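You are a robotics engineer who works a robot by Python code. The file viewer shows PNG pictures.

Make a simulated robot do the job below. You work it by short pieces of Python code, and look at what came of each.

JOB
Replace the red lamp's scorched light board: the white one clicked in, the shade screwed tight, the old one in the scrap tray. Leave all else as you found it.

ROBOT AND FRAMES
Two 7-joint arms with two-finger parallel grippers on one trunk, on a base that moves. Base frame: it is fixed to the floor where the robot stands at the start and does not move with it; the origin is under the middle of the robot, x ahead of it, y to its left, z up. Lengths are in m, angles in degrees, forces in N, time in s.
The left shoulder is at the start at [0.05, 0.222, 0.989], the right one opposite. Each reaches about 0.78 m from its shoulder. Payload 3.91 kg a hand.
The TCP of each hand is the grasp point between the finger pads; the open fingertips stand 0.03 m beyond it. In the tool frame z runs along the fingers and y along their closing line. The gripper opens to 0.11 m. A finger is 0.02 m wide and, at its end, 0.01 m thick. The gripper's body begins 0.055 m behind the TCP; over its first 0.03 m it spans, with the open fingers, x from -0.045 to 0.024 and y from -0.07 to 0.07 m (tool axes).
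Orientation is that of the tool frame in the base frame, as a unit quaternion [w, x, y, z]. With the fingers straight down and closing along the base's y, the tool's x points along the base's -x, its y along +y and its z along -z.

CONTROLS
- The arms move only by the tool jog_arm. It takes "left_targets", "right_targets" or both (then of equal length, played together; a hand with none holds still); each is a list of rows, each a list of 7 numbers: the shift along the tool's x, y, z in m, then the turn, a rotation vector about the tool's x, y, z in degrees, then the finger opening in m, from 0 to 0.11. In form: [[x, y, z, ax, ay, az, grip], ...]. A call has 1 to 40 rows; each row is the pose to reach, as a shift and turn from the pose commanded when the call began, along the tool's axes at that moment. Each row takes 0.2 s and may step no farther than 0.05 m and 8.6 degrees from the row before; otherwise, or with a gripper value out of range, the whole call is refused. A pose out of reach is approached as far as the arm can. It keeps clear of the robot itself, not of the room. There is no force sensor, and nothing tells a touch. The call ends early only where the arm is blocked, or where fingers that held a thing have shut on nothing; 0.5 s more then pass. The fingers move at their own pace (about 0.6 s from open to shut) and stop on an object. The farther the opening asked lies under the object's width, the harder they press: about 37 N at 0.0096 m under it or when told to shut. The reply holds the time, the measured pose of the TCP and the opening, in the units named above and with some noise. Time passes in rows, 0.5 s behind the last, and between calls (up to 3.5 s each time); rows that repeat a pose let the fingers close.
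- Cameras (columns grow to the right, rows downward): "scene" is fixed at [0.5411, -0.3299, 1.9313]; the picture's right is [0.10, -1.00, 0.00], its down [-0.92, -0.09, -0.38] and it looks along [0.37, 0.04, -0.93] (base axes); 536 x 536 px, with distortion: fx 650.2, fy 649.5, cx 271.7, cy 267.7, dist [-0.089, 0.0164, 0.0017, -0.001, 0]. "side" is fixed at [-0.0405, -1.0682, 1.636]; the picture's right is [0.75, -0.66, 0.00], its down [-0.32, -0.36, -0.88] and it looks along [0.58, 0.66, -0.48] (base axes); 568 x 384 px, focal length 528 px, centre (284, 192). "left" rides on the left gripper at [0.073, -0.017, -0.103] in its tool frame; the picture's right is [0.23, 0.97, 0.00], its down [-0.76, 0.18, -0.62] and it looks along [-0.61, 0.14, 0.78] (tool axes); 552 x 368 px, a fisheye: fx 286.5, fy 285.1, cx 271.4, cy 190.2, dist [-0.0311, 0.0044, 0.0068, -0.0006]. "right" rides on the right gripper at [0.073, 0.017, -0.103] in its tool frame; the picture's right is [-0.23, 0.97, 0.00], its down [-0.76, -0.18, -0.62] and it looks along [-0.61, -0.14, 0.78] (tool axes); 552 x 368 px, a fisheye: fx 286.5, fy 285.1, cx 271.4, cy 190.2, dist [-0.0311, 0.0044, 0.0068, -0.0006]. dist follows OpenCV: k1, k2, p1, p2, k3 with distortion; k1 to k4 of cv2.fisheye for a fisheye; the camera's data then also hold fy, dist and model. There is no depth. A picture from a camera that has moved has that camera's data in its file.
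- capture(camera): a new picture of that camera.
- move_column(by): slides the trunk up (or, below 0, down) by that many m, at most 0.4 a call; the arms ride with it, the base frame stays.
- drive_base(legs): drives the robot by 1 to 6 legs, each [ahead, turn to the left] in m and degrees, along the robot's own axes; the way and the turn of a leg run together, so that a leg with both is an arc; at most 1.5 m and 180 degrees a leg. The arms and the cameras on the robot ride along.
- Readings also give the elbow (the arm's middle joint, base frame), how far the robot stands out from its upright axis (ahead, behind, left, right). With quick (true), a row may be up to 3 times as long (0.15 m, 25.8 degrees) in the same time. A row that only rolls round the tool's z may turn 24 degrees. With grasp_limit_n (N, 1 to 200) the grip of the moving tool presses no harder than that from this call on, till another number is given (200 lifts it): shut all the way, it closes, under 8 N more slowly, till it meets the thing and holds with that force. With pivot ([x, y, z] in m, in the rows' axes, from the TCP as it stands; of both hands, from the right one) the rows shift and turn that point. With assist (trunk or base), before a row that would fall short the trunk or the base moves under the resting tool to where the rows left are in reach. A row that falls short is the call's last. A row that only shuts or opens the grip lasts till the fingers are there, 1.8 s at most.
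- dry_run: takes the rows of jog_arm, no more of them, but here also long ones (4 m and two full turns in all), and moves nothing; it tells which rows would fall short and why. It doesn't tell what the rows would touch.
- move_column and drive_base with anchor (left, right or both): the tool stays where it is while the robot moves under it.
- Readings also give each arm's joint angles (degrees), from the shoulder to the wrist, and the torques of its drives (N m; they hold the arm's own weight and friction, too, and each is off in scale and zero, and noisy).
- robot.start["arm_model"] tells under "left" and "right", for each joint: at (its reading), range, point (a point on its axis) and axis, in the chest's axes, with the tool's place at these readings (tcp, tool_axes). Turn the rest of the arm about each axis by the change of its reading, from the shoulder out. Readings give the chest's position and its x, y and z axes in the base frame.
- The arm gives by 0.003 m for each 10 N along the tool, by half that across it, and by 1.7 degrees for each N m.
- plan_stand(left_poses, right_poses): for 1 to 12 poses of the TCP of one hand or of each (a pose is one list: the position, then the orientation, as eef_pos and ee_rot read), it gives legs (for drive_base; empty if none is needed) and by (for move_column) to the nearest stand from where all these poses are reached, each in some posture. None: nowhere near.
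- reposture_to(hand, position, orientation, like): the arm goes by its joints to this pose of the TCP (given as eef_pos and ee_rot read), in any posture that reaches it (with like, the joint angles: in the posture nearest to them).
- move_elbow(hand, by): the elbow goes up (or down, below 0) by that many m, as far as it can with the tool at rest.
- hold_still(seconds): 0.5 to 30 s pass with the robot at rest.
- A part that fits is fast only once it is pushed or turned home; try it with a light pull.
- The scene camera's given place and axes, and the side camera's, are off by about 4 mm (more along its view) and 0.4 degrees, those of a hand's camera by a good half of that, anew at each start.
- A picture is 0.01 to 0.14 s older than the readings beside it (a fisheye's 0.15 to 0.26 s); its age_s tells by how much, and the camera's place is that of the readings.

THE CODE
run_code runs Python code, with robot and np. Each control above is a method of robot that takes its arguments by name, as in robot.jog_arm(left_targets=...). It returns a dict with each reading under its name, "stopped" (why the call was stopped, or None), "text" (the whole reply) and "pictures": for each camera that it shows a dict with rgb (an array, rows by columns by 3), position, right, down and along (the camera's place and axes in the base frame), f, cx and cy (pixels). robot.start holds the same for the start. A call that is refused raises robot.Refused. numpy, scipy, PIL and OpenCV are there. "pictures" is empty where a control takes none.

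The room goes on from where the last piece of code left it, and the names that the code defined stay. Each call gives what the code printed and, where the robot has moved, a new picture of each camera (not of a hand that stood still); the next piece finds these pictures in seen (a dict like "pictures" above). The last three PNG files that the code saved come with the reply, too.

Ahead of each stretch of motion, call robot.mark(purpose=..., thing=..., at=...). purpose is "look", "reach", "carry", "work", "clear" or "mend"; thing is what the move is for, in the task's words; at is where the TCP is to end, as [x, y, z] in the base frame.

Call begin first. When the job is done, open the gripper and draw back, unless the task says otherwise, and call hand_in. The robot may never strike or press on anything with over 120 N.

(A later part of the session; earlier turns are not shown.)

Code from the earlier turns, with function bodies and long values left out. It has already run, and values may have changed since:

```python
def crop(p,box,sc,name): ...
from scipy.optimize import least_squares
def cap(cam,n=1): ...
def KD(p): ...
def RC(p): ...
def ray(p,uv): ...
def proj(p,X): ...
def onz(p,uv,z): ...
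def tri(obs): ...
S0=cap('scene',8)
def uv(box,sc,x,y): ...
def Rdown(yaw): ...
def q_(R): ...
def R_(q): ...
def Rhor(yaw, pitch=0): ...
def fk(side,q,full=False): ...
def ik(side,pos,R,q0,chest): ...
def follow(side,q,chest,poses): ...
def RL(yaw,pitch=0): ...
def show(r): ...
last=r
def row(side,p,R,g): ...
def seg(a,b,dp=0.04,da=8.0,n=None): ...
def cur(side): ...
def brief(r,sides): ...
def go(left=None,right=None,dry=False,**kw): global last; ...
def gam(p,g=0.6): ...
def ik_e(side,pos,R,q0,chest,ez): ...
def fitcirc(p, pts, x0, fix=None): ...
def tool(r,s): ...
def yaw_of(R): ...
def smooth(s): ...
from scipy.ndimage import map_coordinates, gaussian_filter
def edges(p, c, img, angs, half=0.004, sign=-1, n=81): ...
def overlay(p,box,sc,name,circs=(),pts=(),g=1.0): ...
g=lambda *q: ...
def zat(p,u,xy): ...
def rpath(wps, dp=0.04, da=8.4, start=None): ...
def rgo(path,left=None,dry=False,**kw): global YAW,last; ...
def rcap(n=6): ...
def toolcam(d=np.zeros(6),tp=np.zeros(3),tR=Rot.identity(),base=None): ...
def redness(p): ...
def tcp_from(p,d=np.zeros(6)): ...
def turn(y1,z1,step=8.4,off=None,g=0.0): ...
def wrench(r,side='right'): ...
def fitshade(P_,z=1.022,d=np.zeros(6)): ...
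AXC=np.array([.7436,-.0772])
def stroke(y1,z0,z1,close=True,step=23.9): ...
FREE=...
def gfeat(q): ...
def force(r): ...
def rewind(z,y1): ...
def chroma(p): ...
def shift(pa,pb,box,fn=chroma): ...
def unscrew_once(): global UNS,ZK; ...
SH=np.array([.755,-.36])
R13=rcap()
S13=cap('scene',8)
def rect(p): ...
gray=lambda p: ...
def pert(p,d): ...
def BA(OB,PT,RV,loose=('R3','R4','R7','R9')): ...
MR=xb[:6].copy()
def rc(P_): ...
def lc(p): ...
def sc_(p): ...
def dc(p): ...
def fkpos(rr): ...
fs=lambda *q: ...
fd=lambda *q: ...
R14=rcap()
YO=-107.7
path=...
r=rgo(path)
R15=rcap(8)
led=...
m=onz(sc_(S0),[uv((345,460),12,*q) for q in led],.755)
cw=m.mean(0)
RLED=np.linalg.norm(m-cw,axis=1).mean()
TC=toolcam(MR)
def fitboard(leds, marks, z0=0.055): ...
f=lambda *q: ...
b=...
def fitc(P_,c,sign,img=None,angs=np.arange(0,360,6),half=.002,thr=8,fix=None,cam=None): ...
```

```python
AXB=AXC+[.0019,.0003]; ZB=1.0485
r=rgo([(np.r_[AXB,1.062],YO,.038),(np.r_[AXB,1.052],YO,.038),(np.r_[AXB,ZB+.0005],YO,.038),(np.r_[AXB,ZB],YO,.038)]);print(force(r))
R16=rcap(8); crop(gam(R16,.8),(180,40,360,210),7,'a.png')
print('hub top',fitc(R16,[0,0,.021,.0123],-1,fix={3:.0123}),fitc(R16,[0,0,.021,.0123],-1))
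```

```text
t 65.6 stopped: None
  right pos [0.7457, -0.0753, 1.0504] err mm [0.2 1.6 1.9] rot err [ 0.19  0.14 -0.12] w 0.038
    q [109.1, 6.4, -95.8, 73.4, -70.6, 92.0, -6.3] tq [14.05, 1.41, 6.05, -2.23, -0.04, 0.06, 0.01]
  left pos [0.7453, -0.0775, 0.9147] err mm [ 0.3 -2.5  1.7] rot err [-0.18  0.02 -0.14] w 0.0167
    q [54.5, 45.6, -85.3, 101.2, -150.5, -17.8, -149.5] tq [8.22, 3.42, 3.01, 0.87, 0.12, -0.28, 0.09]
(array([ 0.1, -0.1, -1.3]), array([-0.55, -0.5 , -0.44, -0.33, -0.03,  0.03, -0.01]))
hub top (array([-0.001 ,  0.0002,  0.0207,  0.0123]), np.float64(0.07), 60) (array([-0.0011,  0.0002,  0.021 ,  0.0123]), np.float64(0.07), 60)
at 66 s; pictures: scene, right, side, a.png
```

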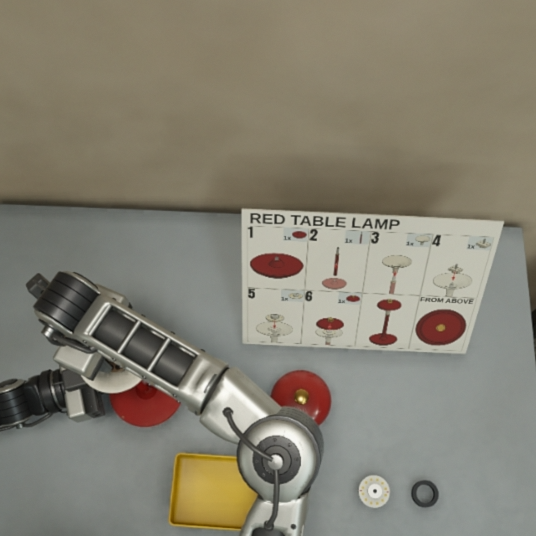

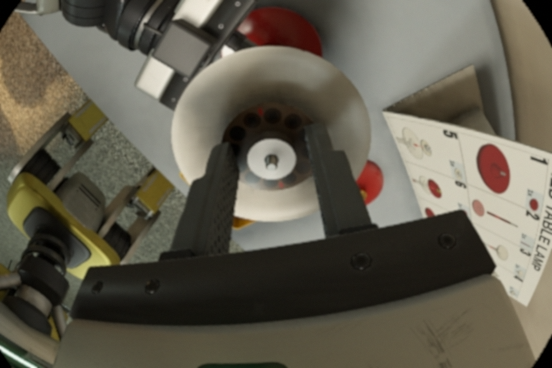

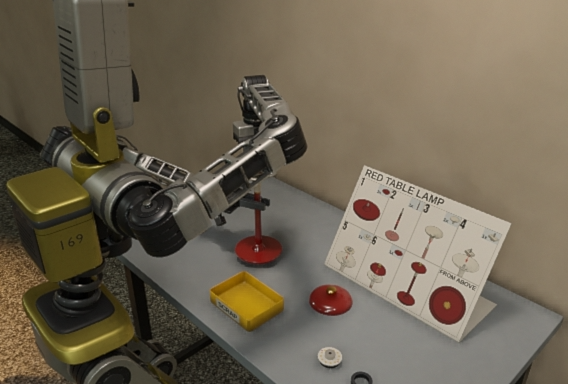

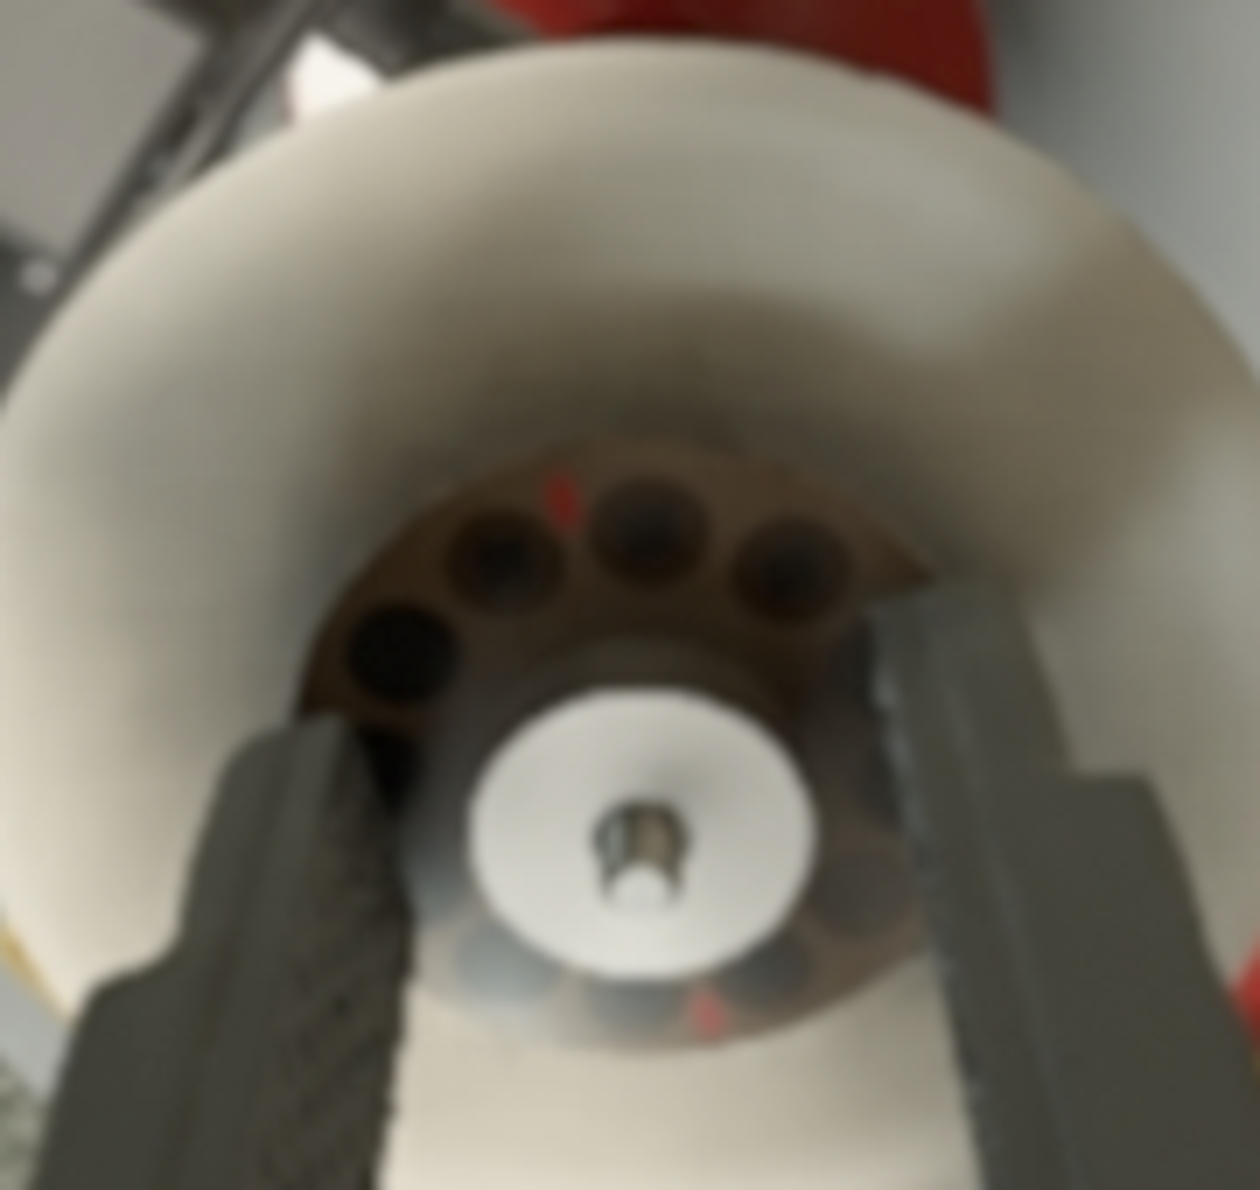

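```python
r=rgo([(np.r_[AXB,ZB],YO,0.)]);print(force(r))
R17=rcap(8); print('hub top',fitc(R17,[0,0,.021,.0123],-1,fix={3:.0123}))
robot.mark(purpose='work',thing="scorched light board (pull off)",at=[AXB[0],AXB[1],1.08])
r=rgo([(np.r_[AXB,ZB+d],YO,0.) for d in (.002,.004,.006,.008,.010,.011)]);print(force(r))
R18=rcap(8); print('hub top',fitc(R18,[0,0,.021,.0123],-1,fix={3:.0123}))
crop(np.hstack([gam(P_,.8)[30:230,160:380] for P_ in (R17,R18)]),(0,0,440,200),3.5,'a.png')
```

```text
t 66.2 stopped: None
  right pos [0.7453, -0.0752, 1.0503] err mm [-0.2  1.7  1.8] rot err [ 0.19  0.14 -0.12] w 0.0232
    q [109.1, 6.4, -95.8, 73.5, -70.6, 92.0, -6.2] tq [14.91, 2.49, 6.13, -1.86, -0.12, -0.05, 0.05]
  left pos [0.7454, -0.0776, 0.9147] err mm [ 0.4 -2.6  1.7] rot err [-0.18  0.02 -0.14] w 0.0167
    q [54.6, 45.6, -85.4, 101.2, -150.5, -17.8, -149.5] tq [8.53, 3.44, 2.84, 1.1, 0.13, -0.37, 0.07]
(array([ 0.6, -0. , -0.3]), array([ 0.32,  0.58, -0.37,  0.04, -0.11, -0.08,  0.03]))
hub top (array([-0.0021, -0.0001,  0.022 ,  0.0123]), np.float64(0.25), 51)
t 67.7 stopped: None
  right pos [0.7459, -0.0747, 1.0614] err mm [0.4 2.2 1.9] rot err [ 0.19  0.14 -0.12] w 0.0232
    q [110.1, 6.1, -95.1, 72.4, -69.9, 93.3, -6.7] tq [14.9, 2.48, 6.48, -1.94, 0.05, 0.06, -0.01]
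  left pos [0.7453, -0.0776, 0.9147] err mm [ 0.3 -2.6  1.7] rot err [-0.23 -0.04 -0.32] w 0.0167
    q [54.5, 45.6, -85.3, 101.3, -150.5, -17.8, -149.6] tq [8.6, 3.71, 3.18, 1.3, 0.13, -0.36, 0.07]
(array([-0.3, -0.2,  0.6]), array([ 0.34,  0.48,  0.05,  0.01,  0.06,  0.03, -0.03]))
hub top (array([-0.002 , -0.0001,  0.0218,  0.0123]), np.float64(0.27), 51)
at 68 s; pictures: scene, right, left, side, a.png
```

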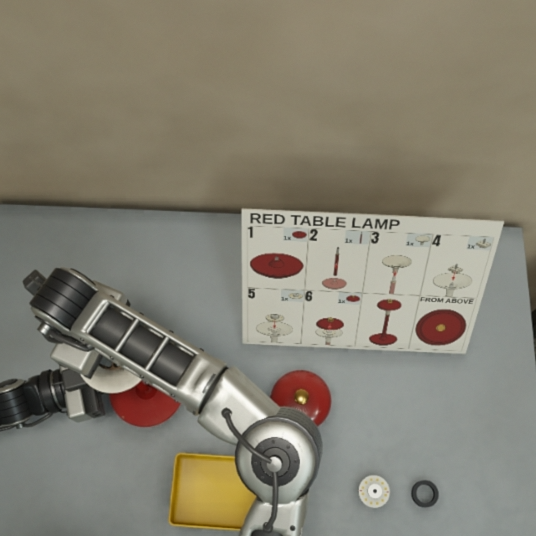

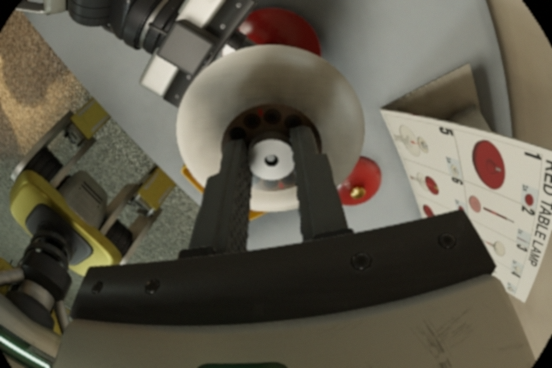

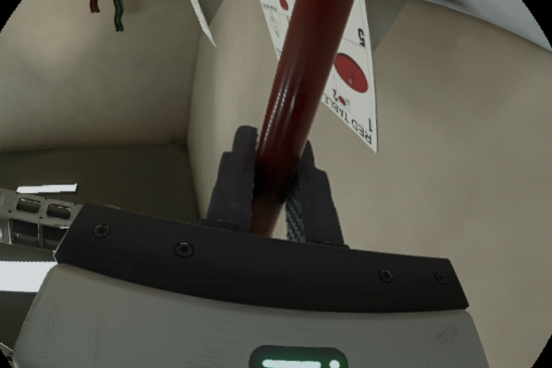

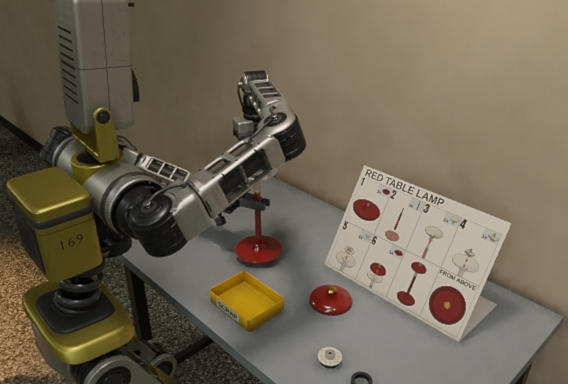

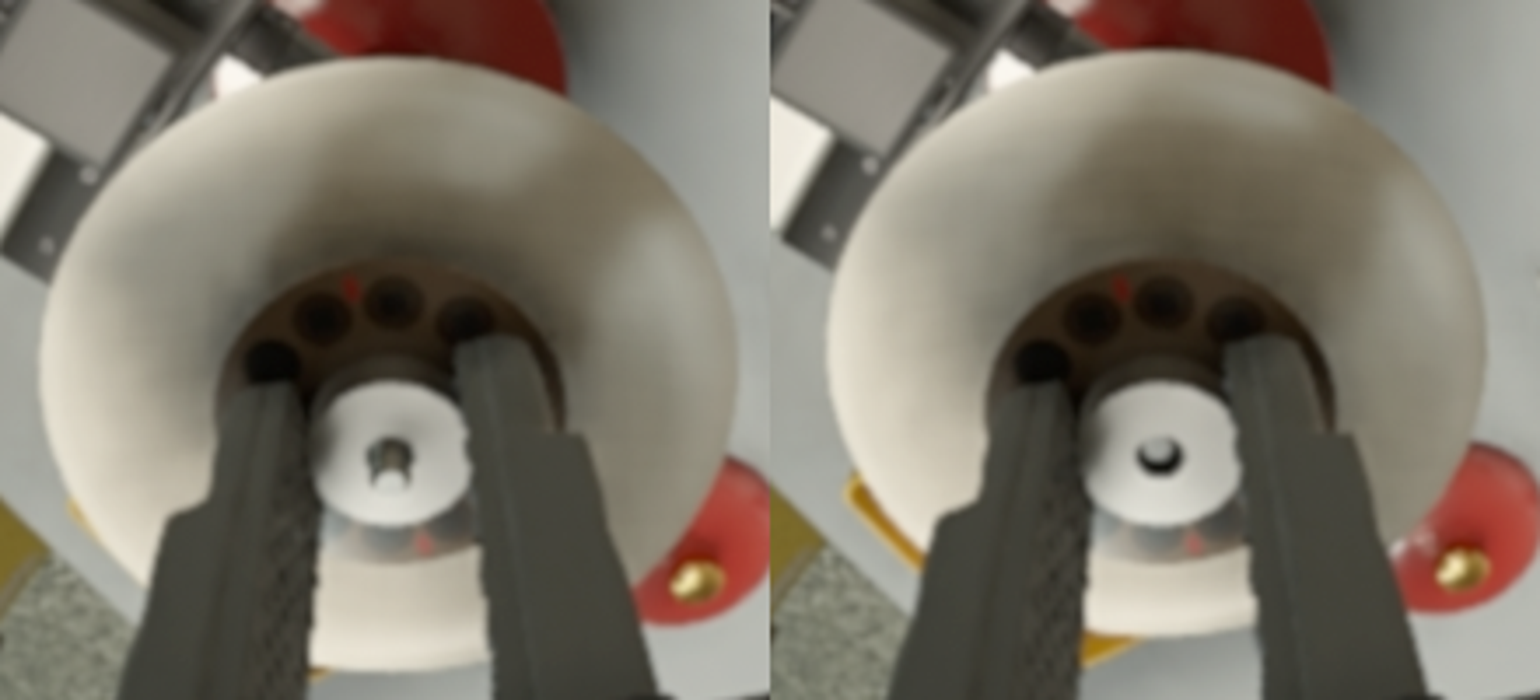

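```python
TRY=onz(sc_(S0),(218.3,492),.77)[:2];print(TRY)
YW=-87.6
path=rpath([(np.r_[AXB,1.075],YO,0.,1),(np.r_[AXB,1.092],YO,0.,1),([.73,-.095,1.098],YO+2,0.,1),([.66,-.17,1.075],YO+8,0.,3),([.603,-.225,.96],YW-4,0.,4),(np.r_[TRY,.83],YW,0.,3),(np.r_[TRY,.80],YW,0.,1),(np.r_[TRY,.788],YW,0.,1),(np.r_[TRY,.784],YW,0.,1)])
d=rgo(path+[([.608,-.497,.85],YW,.04),([.608,-.497,.784],YW,.04)],dry=True)
if 'every row' in d['text']:
    robot.mark(purpose='carry',thing="scorched light board",at=[TRY[0],TRY[1],.782])
    r=rgo(path);print(force(r))
    R19=rcap();S19=cap('scene',8);D19=cap('side',8)
    u=proj(S13,[.744,-.076,1.02]).astype(int); crop(S19,(u[0]-50,u[1]-50,u[0]+50,u[1]+50),10,'a.png')
    crop(gam(D19,.8),(205,255,295,335),11,'b.png')
```

```text
[ 0.5798 -0.231 ]
every row is in reach
t 71.2 stopped: None
  right pos [0.5796, -0.228, 0.7847] err mm [-0.2  3.   0.7] rot err [-0.08  0.08 -0.13] w 0.0232
    q [83.8, 39.3, -117.7, 125.1, -113.5, 67.8, -1.1] tq [10.64, 0.63, 5.42, 1.96, -0.09, -0.06, 0.01]
  left pos [0.7453, -0.0775, 0.9147] err mm [ 0.3 -2.5  1.7] rot err [ 0.  -0.  -0.1] w 0.0167
    q [54.5, 45.6, -85.3, 101.2, -150.6, -17.8, -149.5] tq [8.78, 3.26, 2.72, 1.32, 0.11, -0.28, 0.1]
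(array([ 0.2,  0.4, -0.4]), array([ 0.2 , -0.04, -0.1 ,  0.09, -0.08, -0.09, -0.01]))
at 71 s; pictures: scene, right, left, side, a.png, b.png
```

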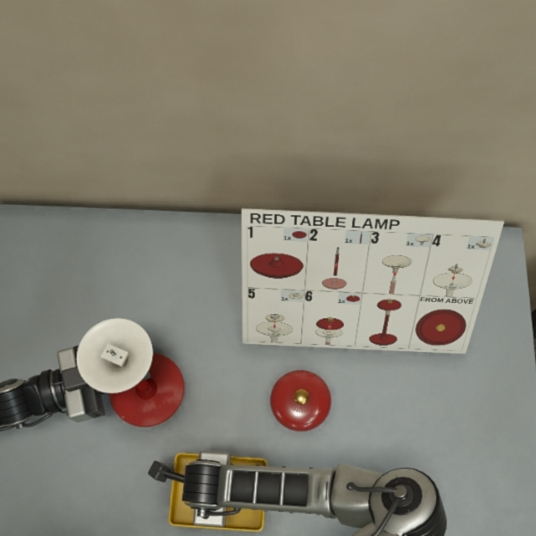

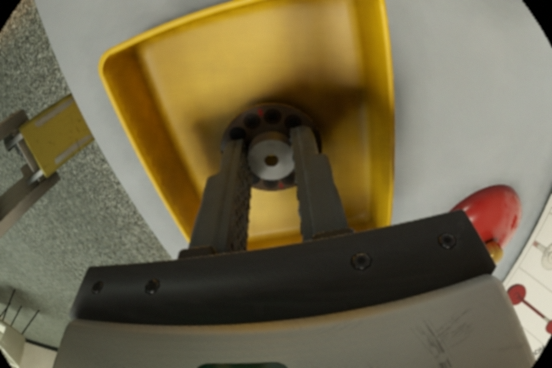

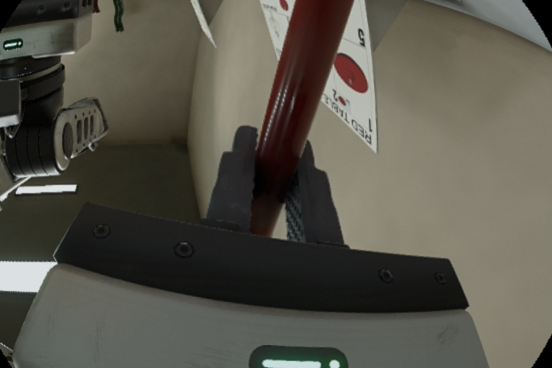

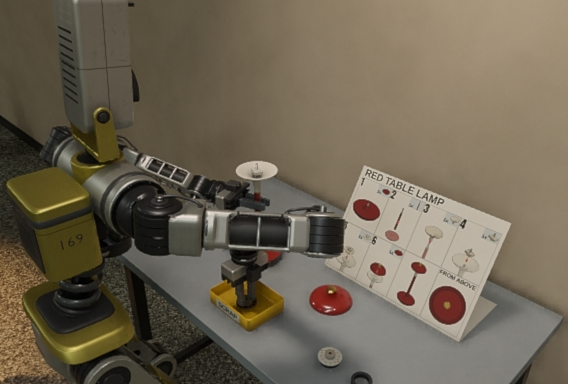

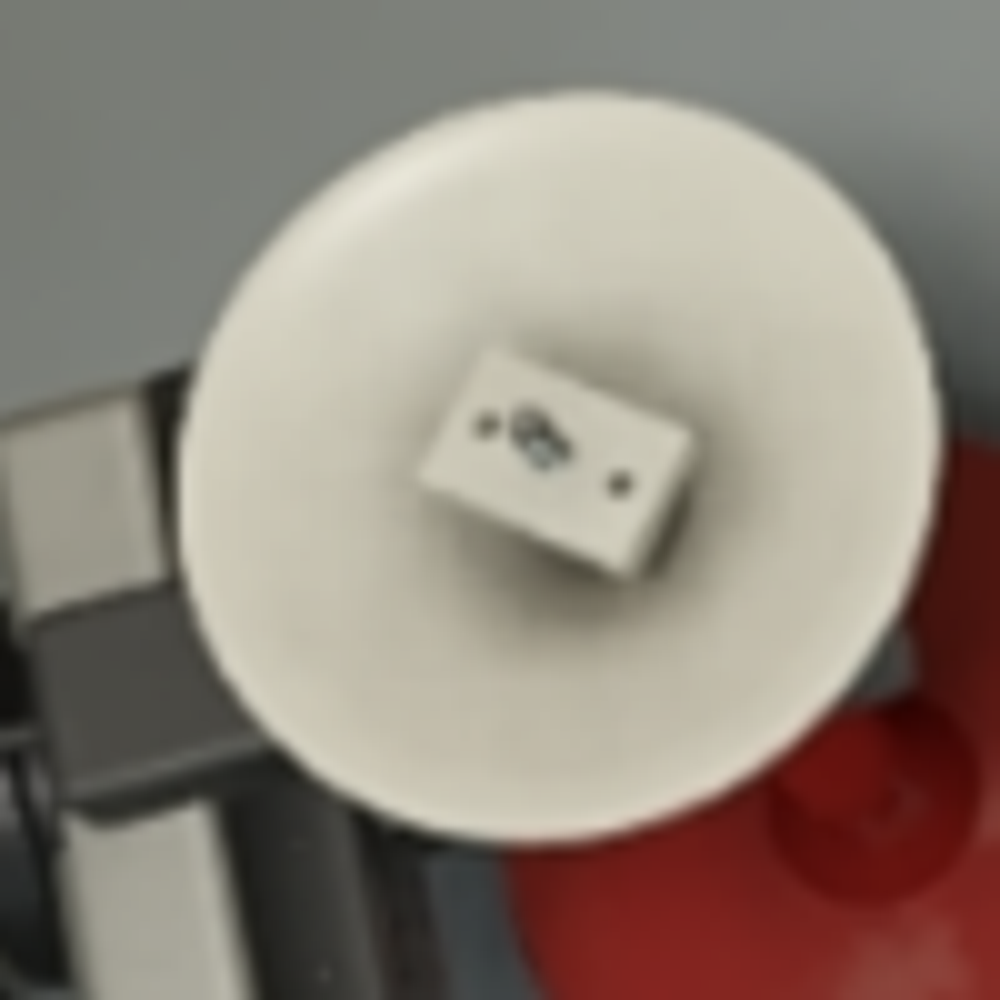

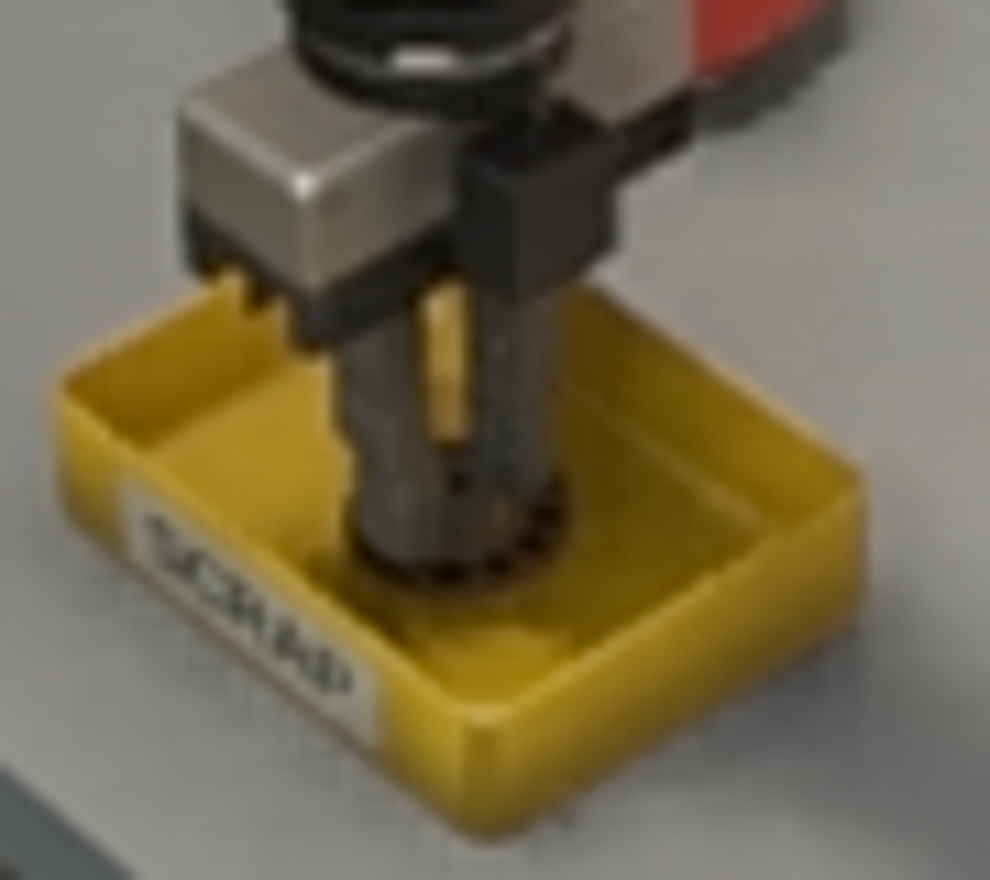

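```python
FREE.append((last['right_joint angles'],last['right_joint torques']))
r=rgo([(np.r_[TRY,.7808],YW,0.)]);print(force(r))
robot.mark(purpose='clear',thing="scorched light board",at=[TRY[0],TRY[1],.83])
r=rgo([(np.r_[TRY,.7808],YW,0.045),(np.r_[TRY,.80],YW,0.045),(np.r_[TRY,.828]+[0,-.008,0],YW,0.045)])
WB=np.array([.6076,-.4995])
robot.mark(purpose='reach',thing="white light board",at=[WB[0],WB[1],.784])
r=rgo(rpath([([.585,-.28,.842],YW,.045,1),([.604,-.46,.835],YW,.042,4),([.607,-.49,.82],YW,.04,1),(np.r_[WB,.806],YW,.04,1),(np.r_[WB,.803],YW,.04,1)]));print(force(r))
R20=rcap(8); crop(gam(R20,1.3),(200,70,340,200),8,'a.png')
```

```text
t 71.7 stopped: None
  right pos [0.5812, -0.2291, 0.783] err mm [1.4 1.9 2.2] rot err [-0.08  0.08 -0.13] w 0.0232
    q [83.5, 39.4, -117.9, 124.9, -113.9, 67.5, -1.2] tq [10.71, 1.24, 5.18, 2.18, 0.0, 0.01, -0.02]
  left pos [0.7452, -0.0775, 0.9147] err mm [ 0.2 -2.5  1.7] rot err [-0.11 -0.02 -0.21] w 0.0167
    q [54.5, 45.6, -85.3, 101.2, -150.6, -17.8, -149.5] tq [8.09, 2.65, 3.52, 0.91, 0.16, -0.39, 0.11]
(array([-0.2, -0.1,  0. ]), array([ 0.26,  0.55, -0.32,  0.28,  0.02, -0.01, -0.04]))
t 73.0 stopped: None
  right pos [0.5811, -0.2372, 0.8297] err mm [1.3 1.8 1.7] rot err [ 0.    0.   -0.13] w 0.0449
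    q [90.9, 43.1, -115.7, 130.4, -106.5, 70.7, -2.8] tq [10.98, 0.15, 5.95, 1.65, 0.05, 0.1, -0.01]
  left pos [0.7452, -0.0776, 0.9147] err mm [ 0.2 -2.6  1.7] rot err [-0.11 -0.02 -0.21] w 0.0167
    q [54.7, 45.7, -85.3, 101.5, -150.5, -17.6, -149.3] tq [8.72, 3.79, 3.17, 1.11, 0.16, -0.19, 0.16]
t 74.9 stopped: None
  right pos [0.6074, -0.4987, 0.8035] err mm [-0.2  0.8  0.5] rot err [ 0.17 -0.16 -0.13] w 0.0417
    q [93.2, 84.8, -120.4, 112.4, -100.6, 64.8, -62.8] tq [6.46, -0.32, 5.95, 1.0, -0.08, -0.01, 0.08]
  left pos [0.7452, -0.0775, 0.9147] err mm [ 0.2 -2.5  1.7] rot err [-0.18  0.02 -0.14] w 0.0167
    q [54.5, 45.6, -85.3, 101.2, -150.6, -17.9, -149.5] tq [8.28, 2.87, 3.09, 0.47, 0.15, -0.43, 0.11]
(array([ 0.2,  0.1, -1.2]), array([-0.36, -0.22, -0.26,  0.27, -0.06, -0.03,  0.06]))
at 75 s; pictures: scene, right, side, a.png
```

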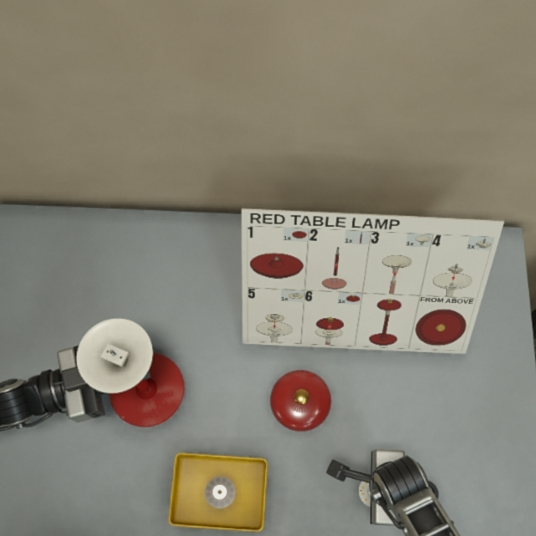

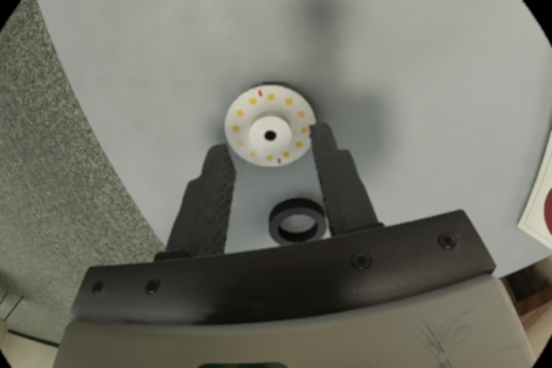

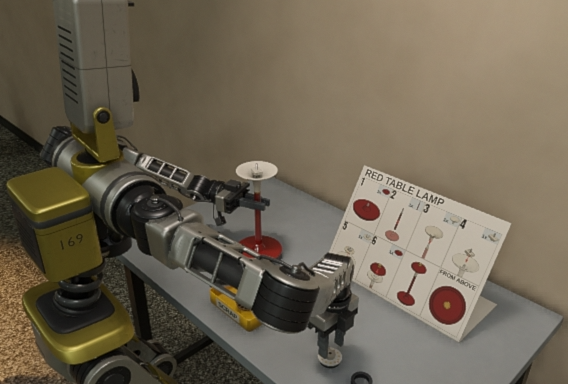

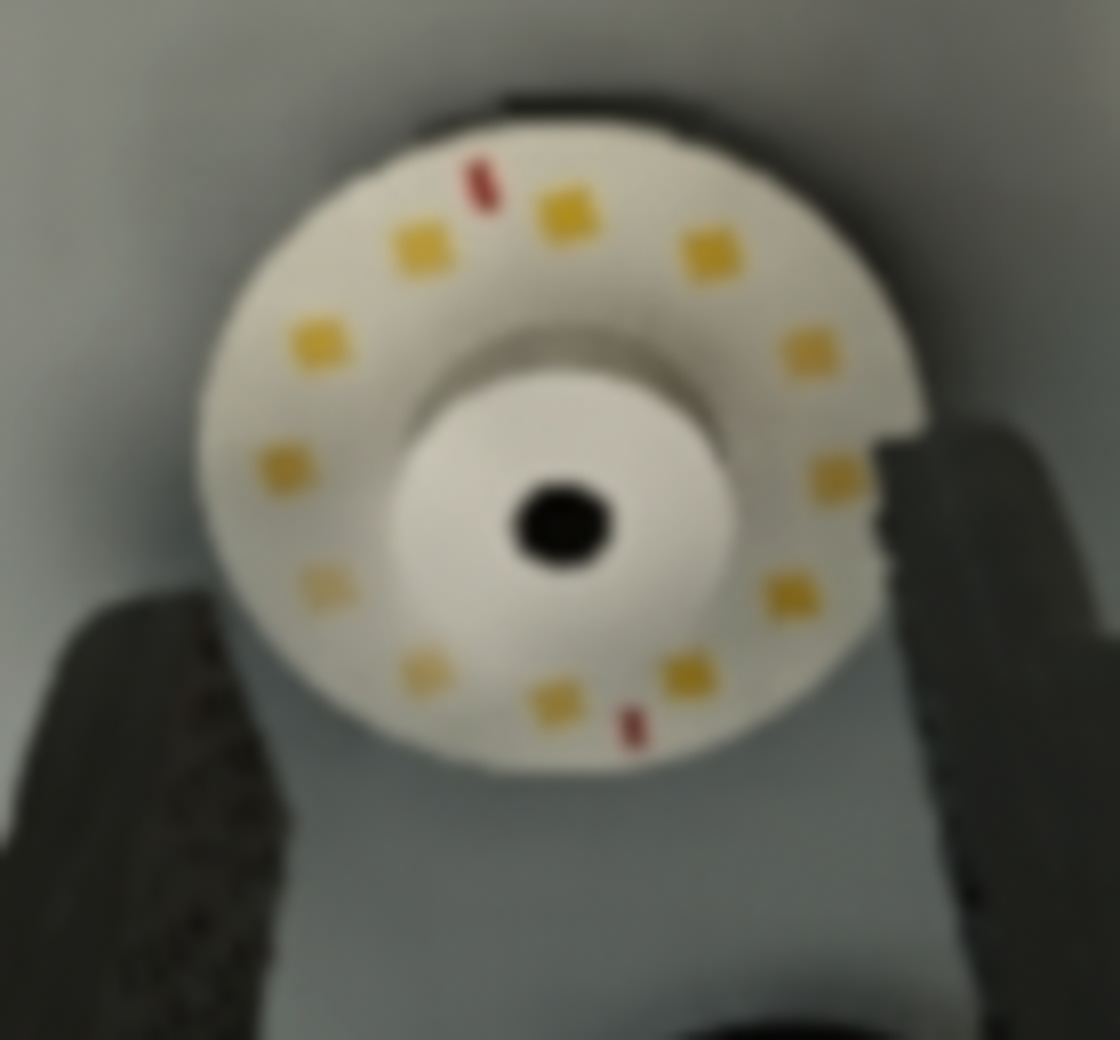

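```python
FREE.append((last['right_joint angles'],last['right_joint torques']))
def centroid(img,u,rad=4,it=4):
    u=np.array(u,float)
    for i in range(it):
        g=np.arange(-rad,rad+.01,.25);X,Y=np.meshgrid(g,g);m=X*X+Y*Y<=rad*rad
        v=map_coordinates(img,[Y[m]+u[1],X[m]+u[0]],order=1);w=np.clip(v-(v.min()+v.max())/2,0,None)
        u=u+np.array([(w*X[m]).sum(),(w*Y[m]).sum()])/w.sum()
    return u
def yel(P_): a=P_['rgb'].astype(float); return a[...,0]-a[...,2]
def redm(P_): a=P_['rgb'].astype(float); return a[...,0]-a[...,1]
f=lambda *q:uv((200,70),8,*q)
ledw=[centroid(yel(R20),f(*q),5) for q in [(423,249),(568,216),(712,255),(810,353),(791,597),(690,677),(557,702),(427,673),(328,589),(287,469),(321,345)]]
bw=fitboard(ledw,[centroid(redm(R20),f(482,186)),centroid(redm(R20),f(633,728))])
print('edge',fitc(R20,[0,0,.05,.028],-1,fix={3:.028}))
print('hole',fitc(R20,[0,0,.04,.0034],1,half=.0015))
f=lambda *q:uv((180,40),7,*q)
print('old, at grip:');bo=fitboard([f(*q) for q in [(402,652),(504,561),(649,531),(791,569)]],[centroid(redm(R16),f(564,503)),centroid(redm(R16),f(708,1017))],.03)
for P_ in (R16,R17,R18,R19):
    mk=np.array([centroid(redm(P_),f(564,503)),centroid(redm(P_),f(708,1017))]);print(mk.ravel(),(onz(TC,mk,.0305)*1e3).round(1).ravel())
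mk=np.array([centroid(redm(R20),uv((200,70),8,482,186)),centroid(redm(R20),uv((200,70),8,633,728))]);print((onz(TC,mk,bw[2]*1e-3)*1e3).round(1).ravel())
```

```text
board in tool mm/deg [ 1.54  0.09 51.45 -0.17] rms 0.05 marks [[ 23.2  -0.1]
 [-23.3   0.1]]
edge (array([-0.0007, -0.0004,  0.0566,  0.028 ]), np.float64(0.15), 55)
hole (array([0.0029, 0.0005, 0.04  , 0.0031]), np.float64(0.07), 60)
old, at grip:
board in tool mm/deg [-0.85  0.12 29.8   0.39] rms 0.04 marks [[ 23.2   0.1]
 [-23.7   0.1]]
[260.0018 111.1998 280.7285 184.6729] [ 22.1   0.2  30.5 -25.    0.1  30.5]
[259.9436 112.0014 280.6729 185.2228] [ 21.7   0.   30.5 -25.4   0.   30.5]
[259.9499 112.0075 280.6907 185.2425] [ 21.7   0.   30.5 -25.4   0.   30.5]
[259.8606 111.8581 280.6189 185.3089] [ 21.8  -0.   30.5 -25.5  -0.   30.5]
[ 24.7   0.   51.5 -21.8   0.2  51.5]
at 75 s; pictures: none, as the robot has not moved
```

```python
WB2=WB+[0,.0017]
r=rgo([(np.r_[WB2,.791],YW,.038),(np.r_[WB2,.784],YW,.036),(np.r_[WB2,.7826],YW,.033),(np.r_[WB2,.7826],YW,0.)]);print(force(r))
R21=rcap(8)
def inhand(P_,x0=(-1,0,30.3)):
    X=np.array([[x0[0]*1e-3+RLED*np.cos(a),x0[1]*1e-3+RLED*np.sin(a),x0[2]*1e-3] for a in np.radians([-45,-15,15,45,165,195])])
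    l=[centroid(yel(P_),u,5.5) for u in proj(TC,X)]
    mk=np.array([centroid(redm(P_),u,5) for u in ([260,112],[280.7,185.2])]);print(mk.ravel())
    b=fitboard(l,mk,.03);print('hole',fitc(P_,[b[0]*1e-3,b[1]*1e-3,.021,.0031],1,half=.0015));return b
b=inhand(R21); print('old hole',fitc(R19,[-.0015,0,.021,.0031],1,half=.0015))
crop(np.hstack([gam(P_,1)[80:210,205:335] for P_ in (R19,R21)]),(0,0,260,130),6,'a.png')
```

```text
t 76.2 stopped: None
  right pos [0.6087, -0.495, 0.7844] err mm [1.1 2.8 1.8] rot err [ 0.08 -0.08  0.03] w 0.0231
    q [90.3, 82.6, -121.5, 110.9, -102.2, 60.9, -61.3] tq [5.74, 0.36, 4.67, 0.73, 0.02, -0.08, 0.05]
  left pos [0.7451, -0.0775, 0.9147] err mm [ 0.1 -2.5  1.7] rot err [-0.27 -0.11 -0.14] w 0.0167
    q [54.5, 45.6, -85.3, 101.2, -150.6, -17.9, -149.5] tq [8.4, 3.32, 2.99, 1.19, 0.17, -0.37, 0.09]
(array([ 0.2,  0.4, -5.4]), array([-1.19, -0.02, -1.35, -0.12,  0.05, -0.09,  0.02]))
[259.3969 111.3052 280.6305 184.5842]
board in tool mm/deg [-0.71  0.12 29.25 -0.24] rms 0.05 marks [[ 23.3  -0.1]
 [-23.3   0.1]]
hole (array([-0.0011,  0.0001,  0.021 ,  0.0033]), np.float64(0.06), 60)
old hole (array([-0.0016,  0.    ,  0.021 ,  0.0033]), np.float64(0.12), 56)
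at 76 s; pictures: scene, right, left, side, a.png
```

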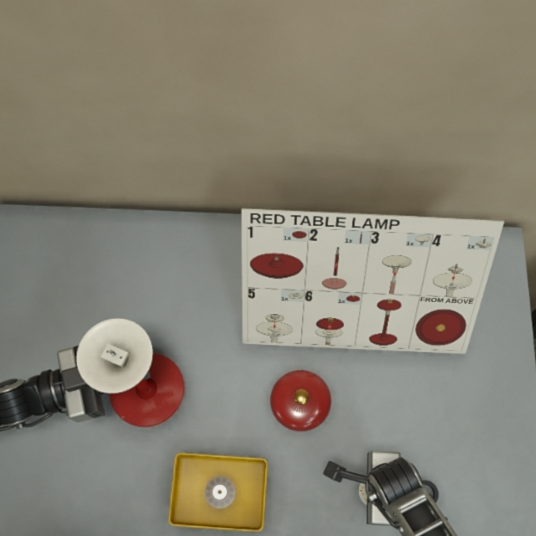

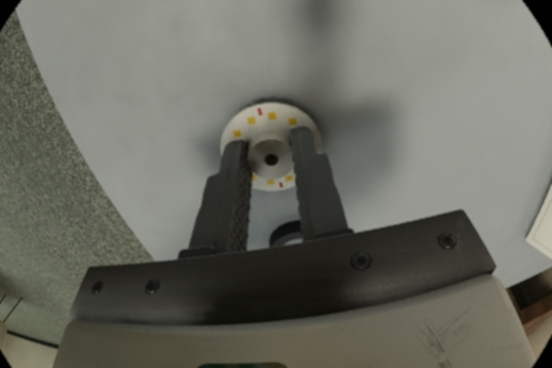

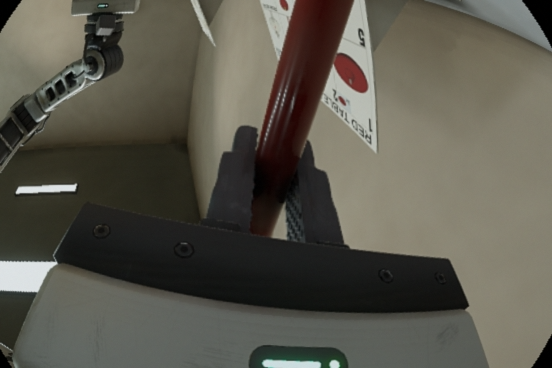

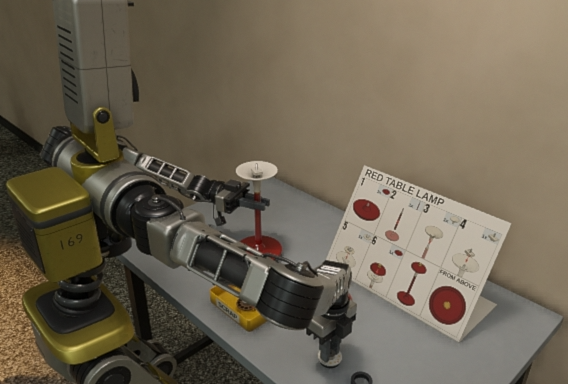

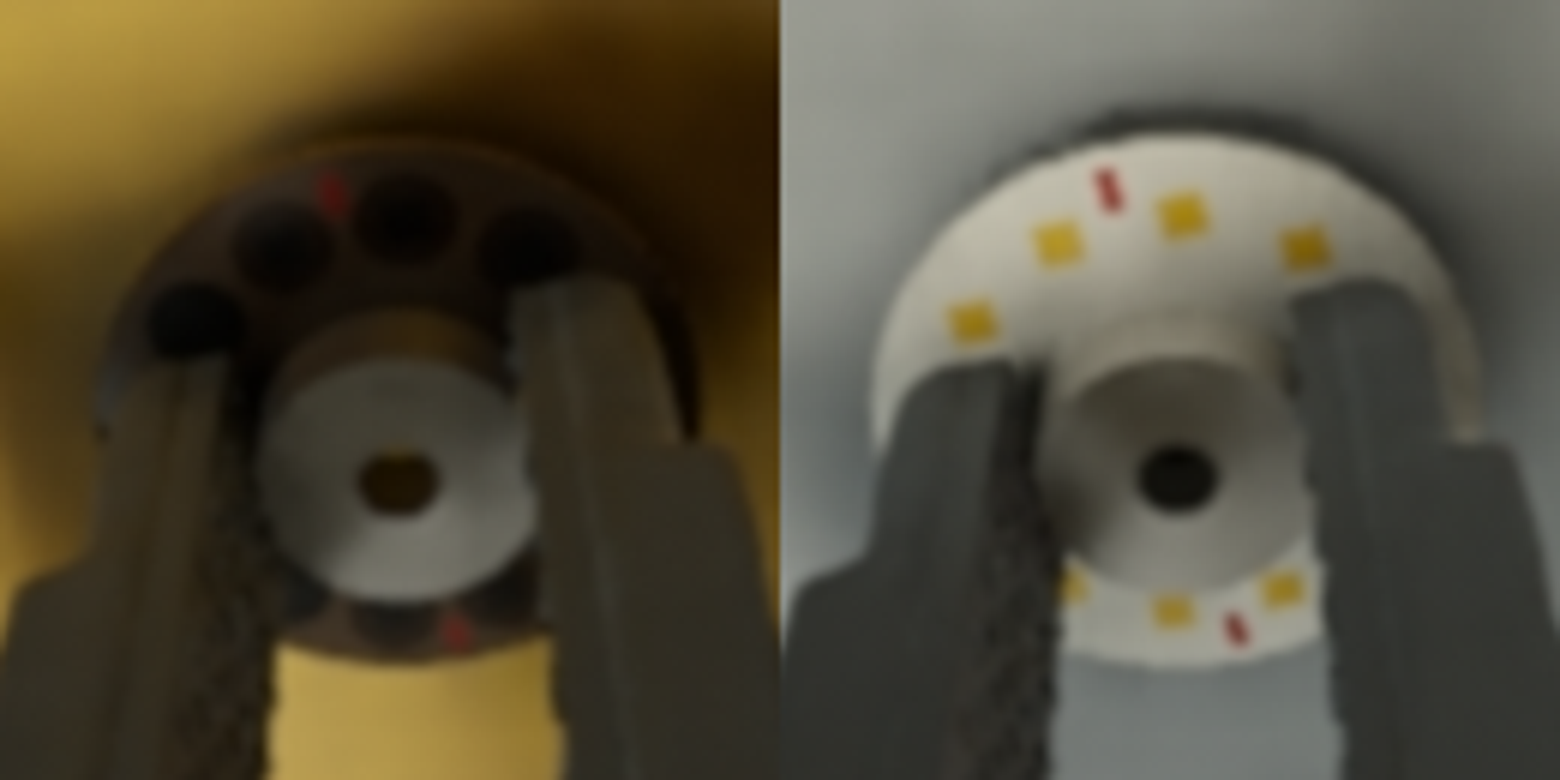

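```python
AXW=AXB-Rdown(YO).apply([.0005,0.0001,0])[:2]; YI=YO-0.3
robot.mark(purpose='carry',thing="white light board",at=[AXW[0],AXW[1],ZB])
path=rpath([(np.r_[WB2,.792],YW,0.,1),(np.r_[WB2,.815],YW,0.,1),([.615,-.485,.89],YW-2,0.,2),([.655,-.39,1.02],YW-8,0.,4),([.70,-.26,1.095],YW-14,0.,4),([.738,-.11,1.10],YI,0.,4),([.744,-.083,1.095],YI,0.,1),(np.r_[AXW,1.085],YI,0.,1),(np.r_[AXW,1.076],YI,0.,1),(np.r_[AXW,1.0735],YI,0.,1),(np.r_[AXW,1.073],YI,0.,1)])
r=rgo(path);print(force(r))
R22=rcap(8);b=inhand(R22)
def rim(P_,z,show=None,angs=None):
    a=P_['rgb'].astype(float);c=np.array([0,0,z,.0555])
    out=[]
    for it in range(3):
        es=[edges(TC,c,im,ANG,sign=0,half=.003 if it==0 else .0012) for im in (a[...,1],(a[...,0]-a[...,2])*2)]
        pick=es[0][1]>es[1][1];e=np.where(pick[:,None],es[0][0],es[1][0]);st=np.maximum(es[0][1],es[1][1]);m=st>6
        for k in range(3):
            c,er=fitcirc(TC,e[m],c,{3:.0555});res=np.linalg.norm(onz(TC,e,c[2])[:,:2]-c[:2],axis=1)-c[3];m=(st>6)&(abs(res)<max(.0003,1.5e-3*er))
    if show: overlay(P_,(160,20,380,230),5,show,[c],e[m])
    return (c[:3]*1e3).round(2),er,int(m.sum())
ANG=np.arange(0,360,3)
for nm,P_,z in (('R15',R15,.059),('R16',R16,.033),('R17',R17,.033),('R18',R18,.044),('R22',R22,.057)): print(nm,rim(P_,z,'a.png' if nm=='R22' else ('b.png' if nm=='R18' else None)))
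```

```text
t 80.9 stopped: None
  right pos [0.7457, -0.0769, 1.0739] err mm [0.4 0.4 0.9] rot err [0.   0.   0.18] w 0.0231
    q [113.3, 5.8, -97.5, 71.5, -66.4, 92.7, -7.8] tq [14.45, 2.69, 6.04, -2.5, -0.02, -0.04, 0.0]
  left pos [0.7452, -0.0776, 0.9146] err mm [ 0.2 -2.6  1.6] rot err [-0.22 -0.04 -0.1 ] w 0.0167
    q [54.5, 45.6, -85.3, 101.2, -150.6, -17.8, -149.5] tq [8.51, 3.14, 3.16, 0.6, 0.19, -0.43, 0.13]
(array([ 0.2,  0.1, -0.1]), array([-0.02,  0.46, -0.19, -0.25,  0.01, -0.05, -0.03]))
[259.3602 111.3553 280.6364 184.5479]
board in tool mm/deg [-0.57  0.14 29.08 -0.24] rms 0.06 marks [[ 23.2  -0.1]
 [-23.3   0.1]]
hole (array([-0.0012, -0.    ,  0.021 ,  0.0032]), np.float64(0.15), 53)
R15 (array([ 0.68,  1.73, 60.24]), np.float64(0.17), 73)
R16 (array([-1.21, -0.05, 33.29]), np.float64(0.16), 88)
R17 (array([-1.51, -0.15, 33.22]), np.float64(0.15), 84)
R18 (array([-2.11, -0.68, 44.  ]), np.float64(0.16), 79)
R22 (array([-0.72, -1.84, 57.84]), np.float64(0.16), 73)
at 81 s; pictures: scene, right, side, b.png, a.png
```

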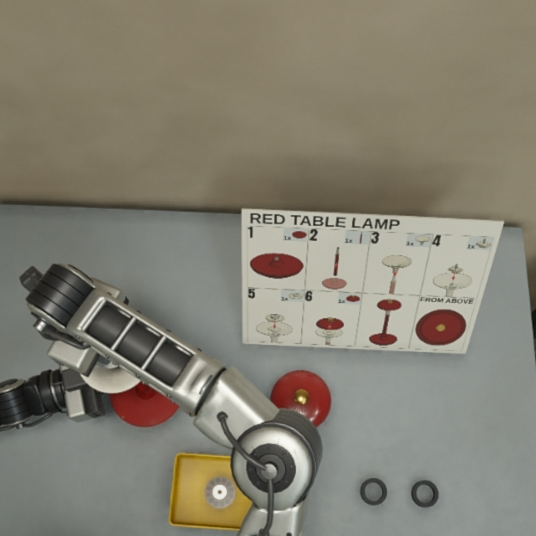

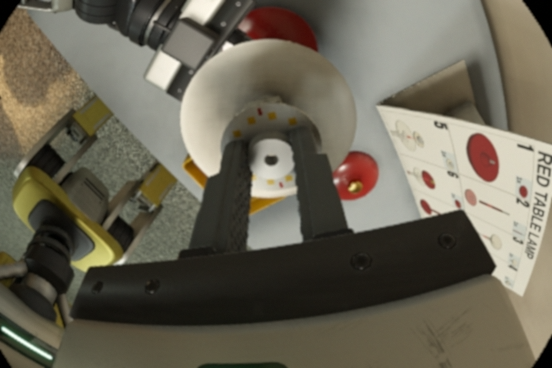

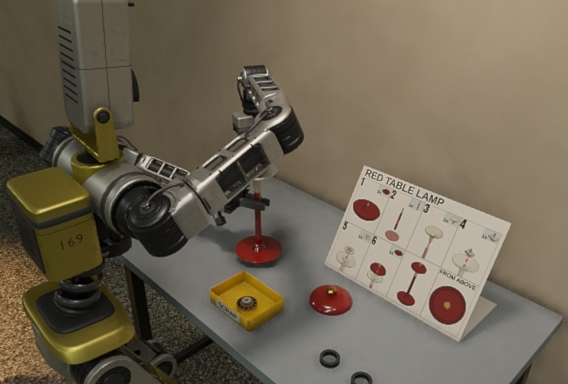

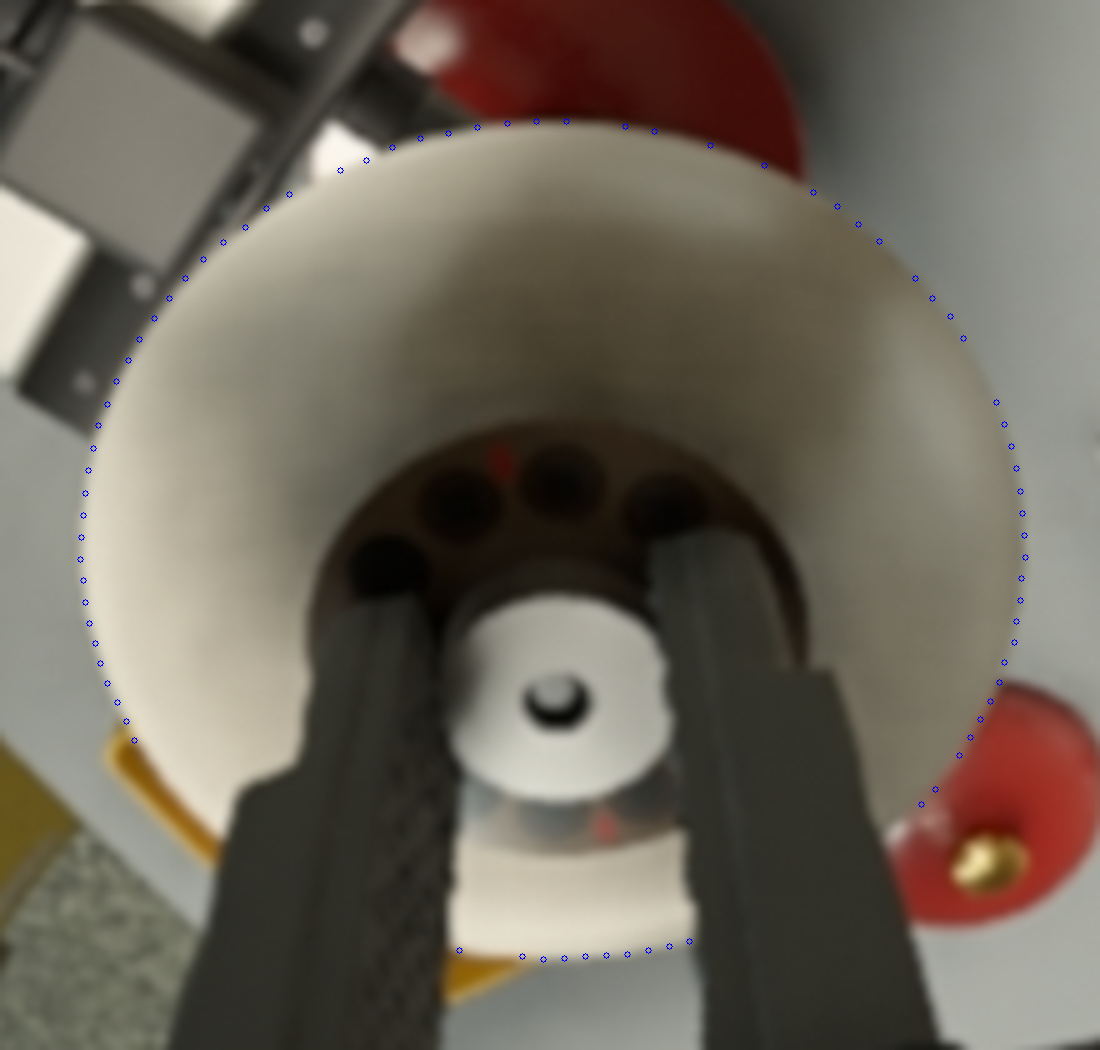

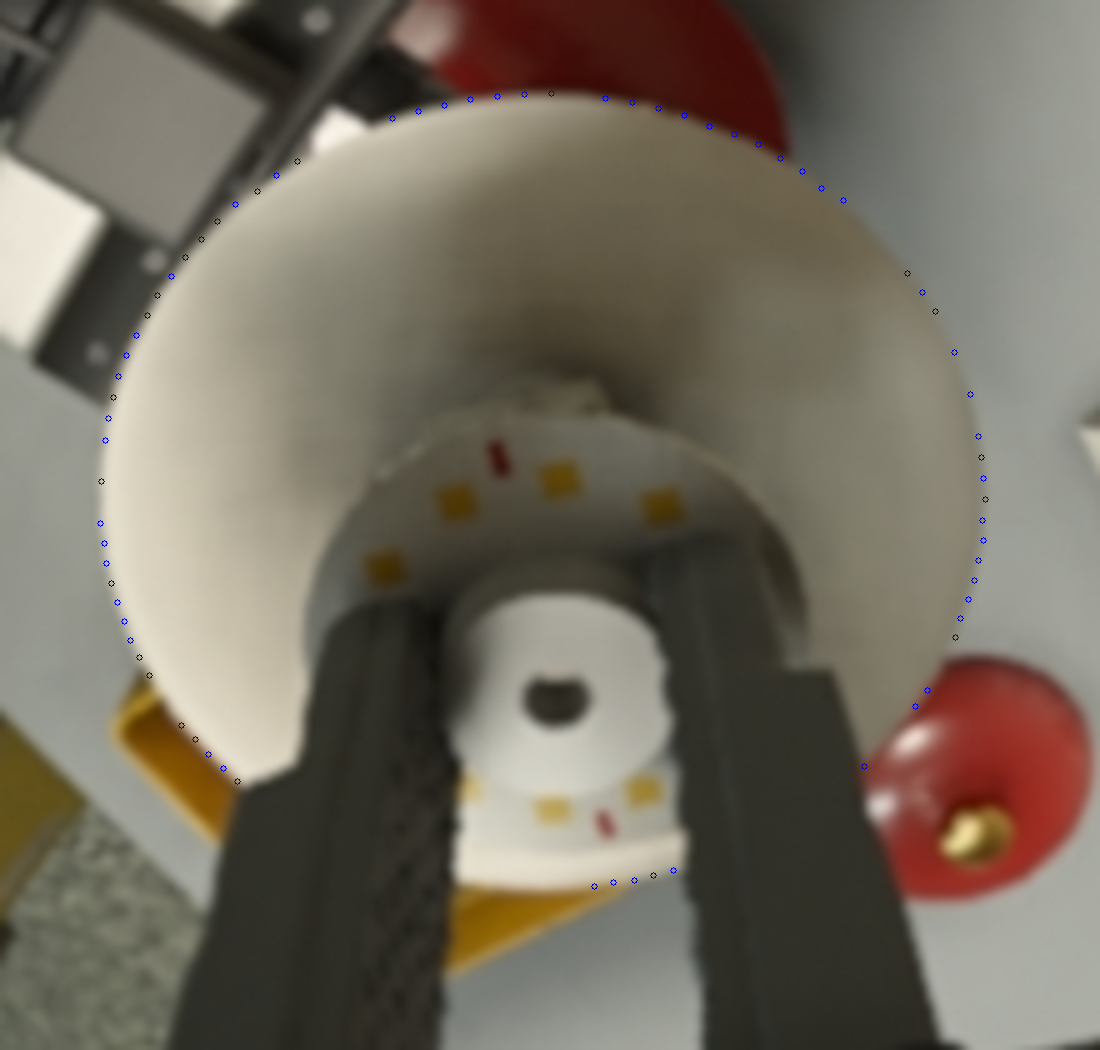

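```python
AXW=AXW+Rdown(YI).apply([.0002,-.0015,0])[:2]
r=rgo([(np.r_[AXW,1.0715],YI,0.),(np.r_[AXW,1.0708],YI,0.)]);print(force(r))
R23=rcap(8);print(rim(R23,.055))
crop(gam(R23,1),(235,130,305,190),14,'a.png')
```

```text
t 81.4 stopped: None
  right pos [0.7454, -0.0752, 1.073] err mm [1.5 1.5 2.2] rot err [ 0.07 -0.09  0.18] w 0.0231
    q [113.2, 5.8, -97.6, 71.8, -66.5, 92.4, -7.5] tq [14.14, 1.97, 5.98, -2.18, -0.06, -0.08, 0.08]
  left pos [0.7452, -0.0776, 0.9146] err mm [ 0.2 -2.6  1.6] rot err [-0.11 -0.02 -0.21] w 0.0167
    q [54.5, 45.6, -85.3, 101.2, -150.6, -17.8, -149.5] tq [8.18, 3.11, 3.53, 0.99, 0.18, -0.41, 0.08]
(array([ 0.3,  0.3, -1.1]), array([-0.32, -0.26, -0.27,  0.07, -0.03, -0.09,  0.05]))
(array([-0.67, -1.15, 57.43]), np.float64(0.17), 73)
at 81 s; pictures: scene, side, a.png
```

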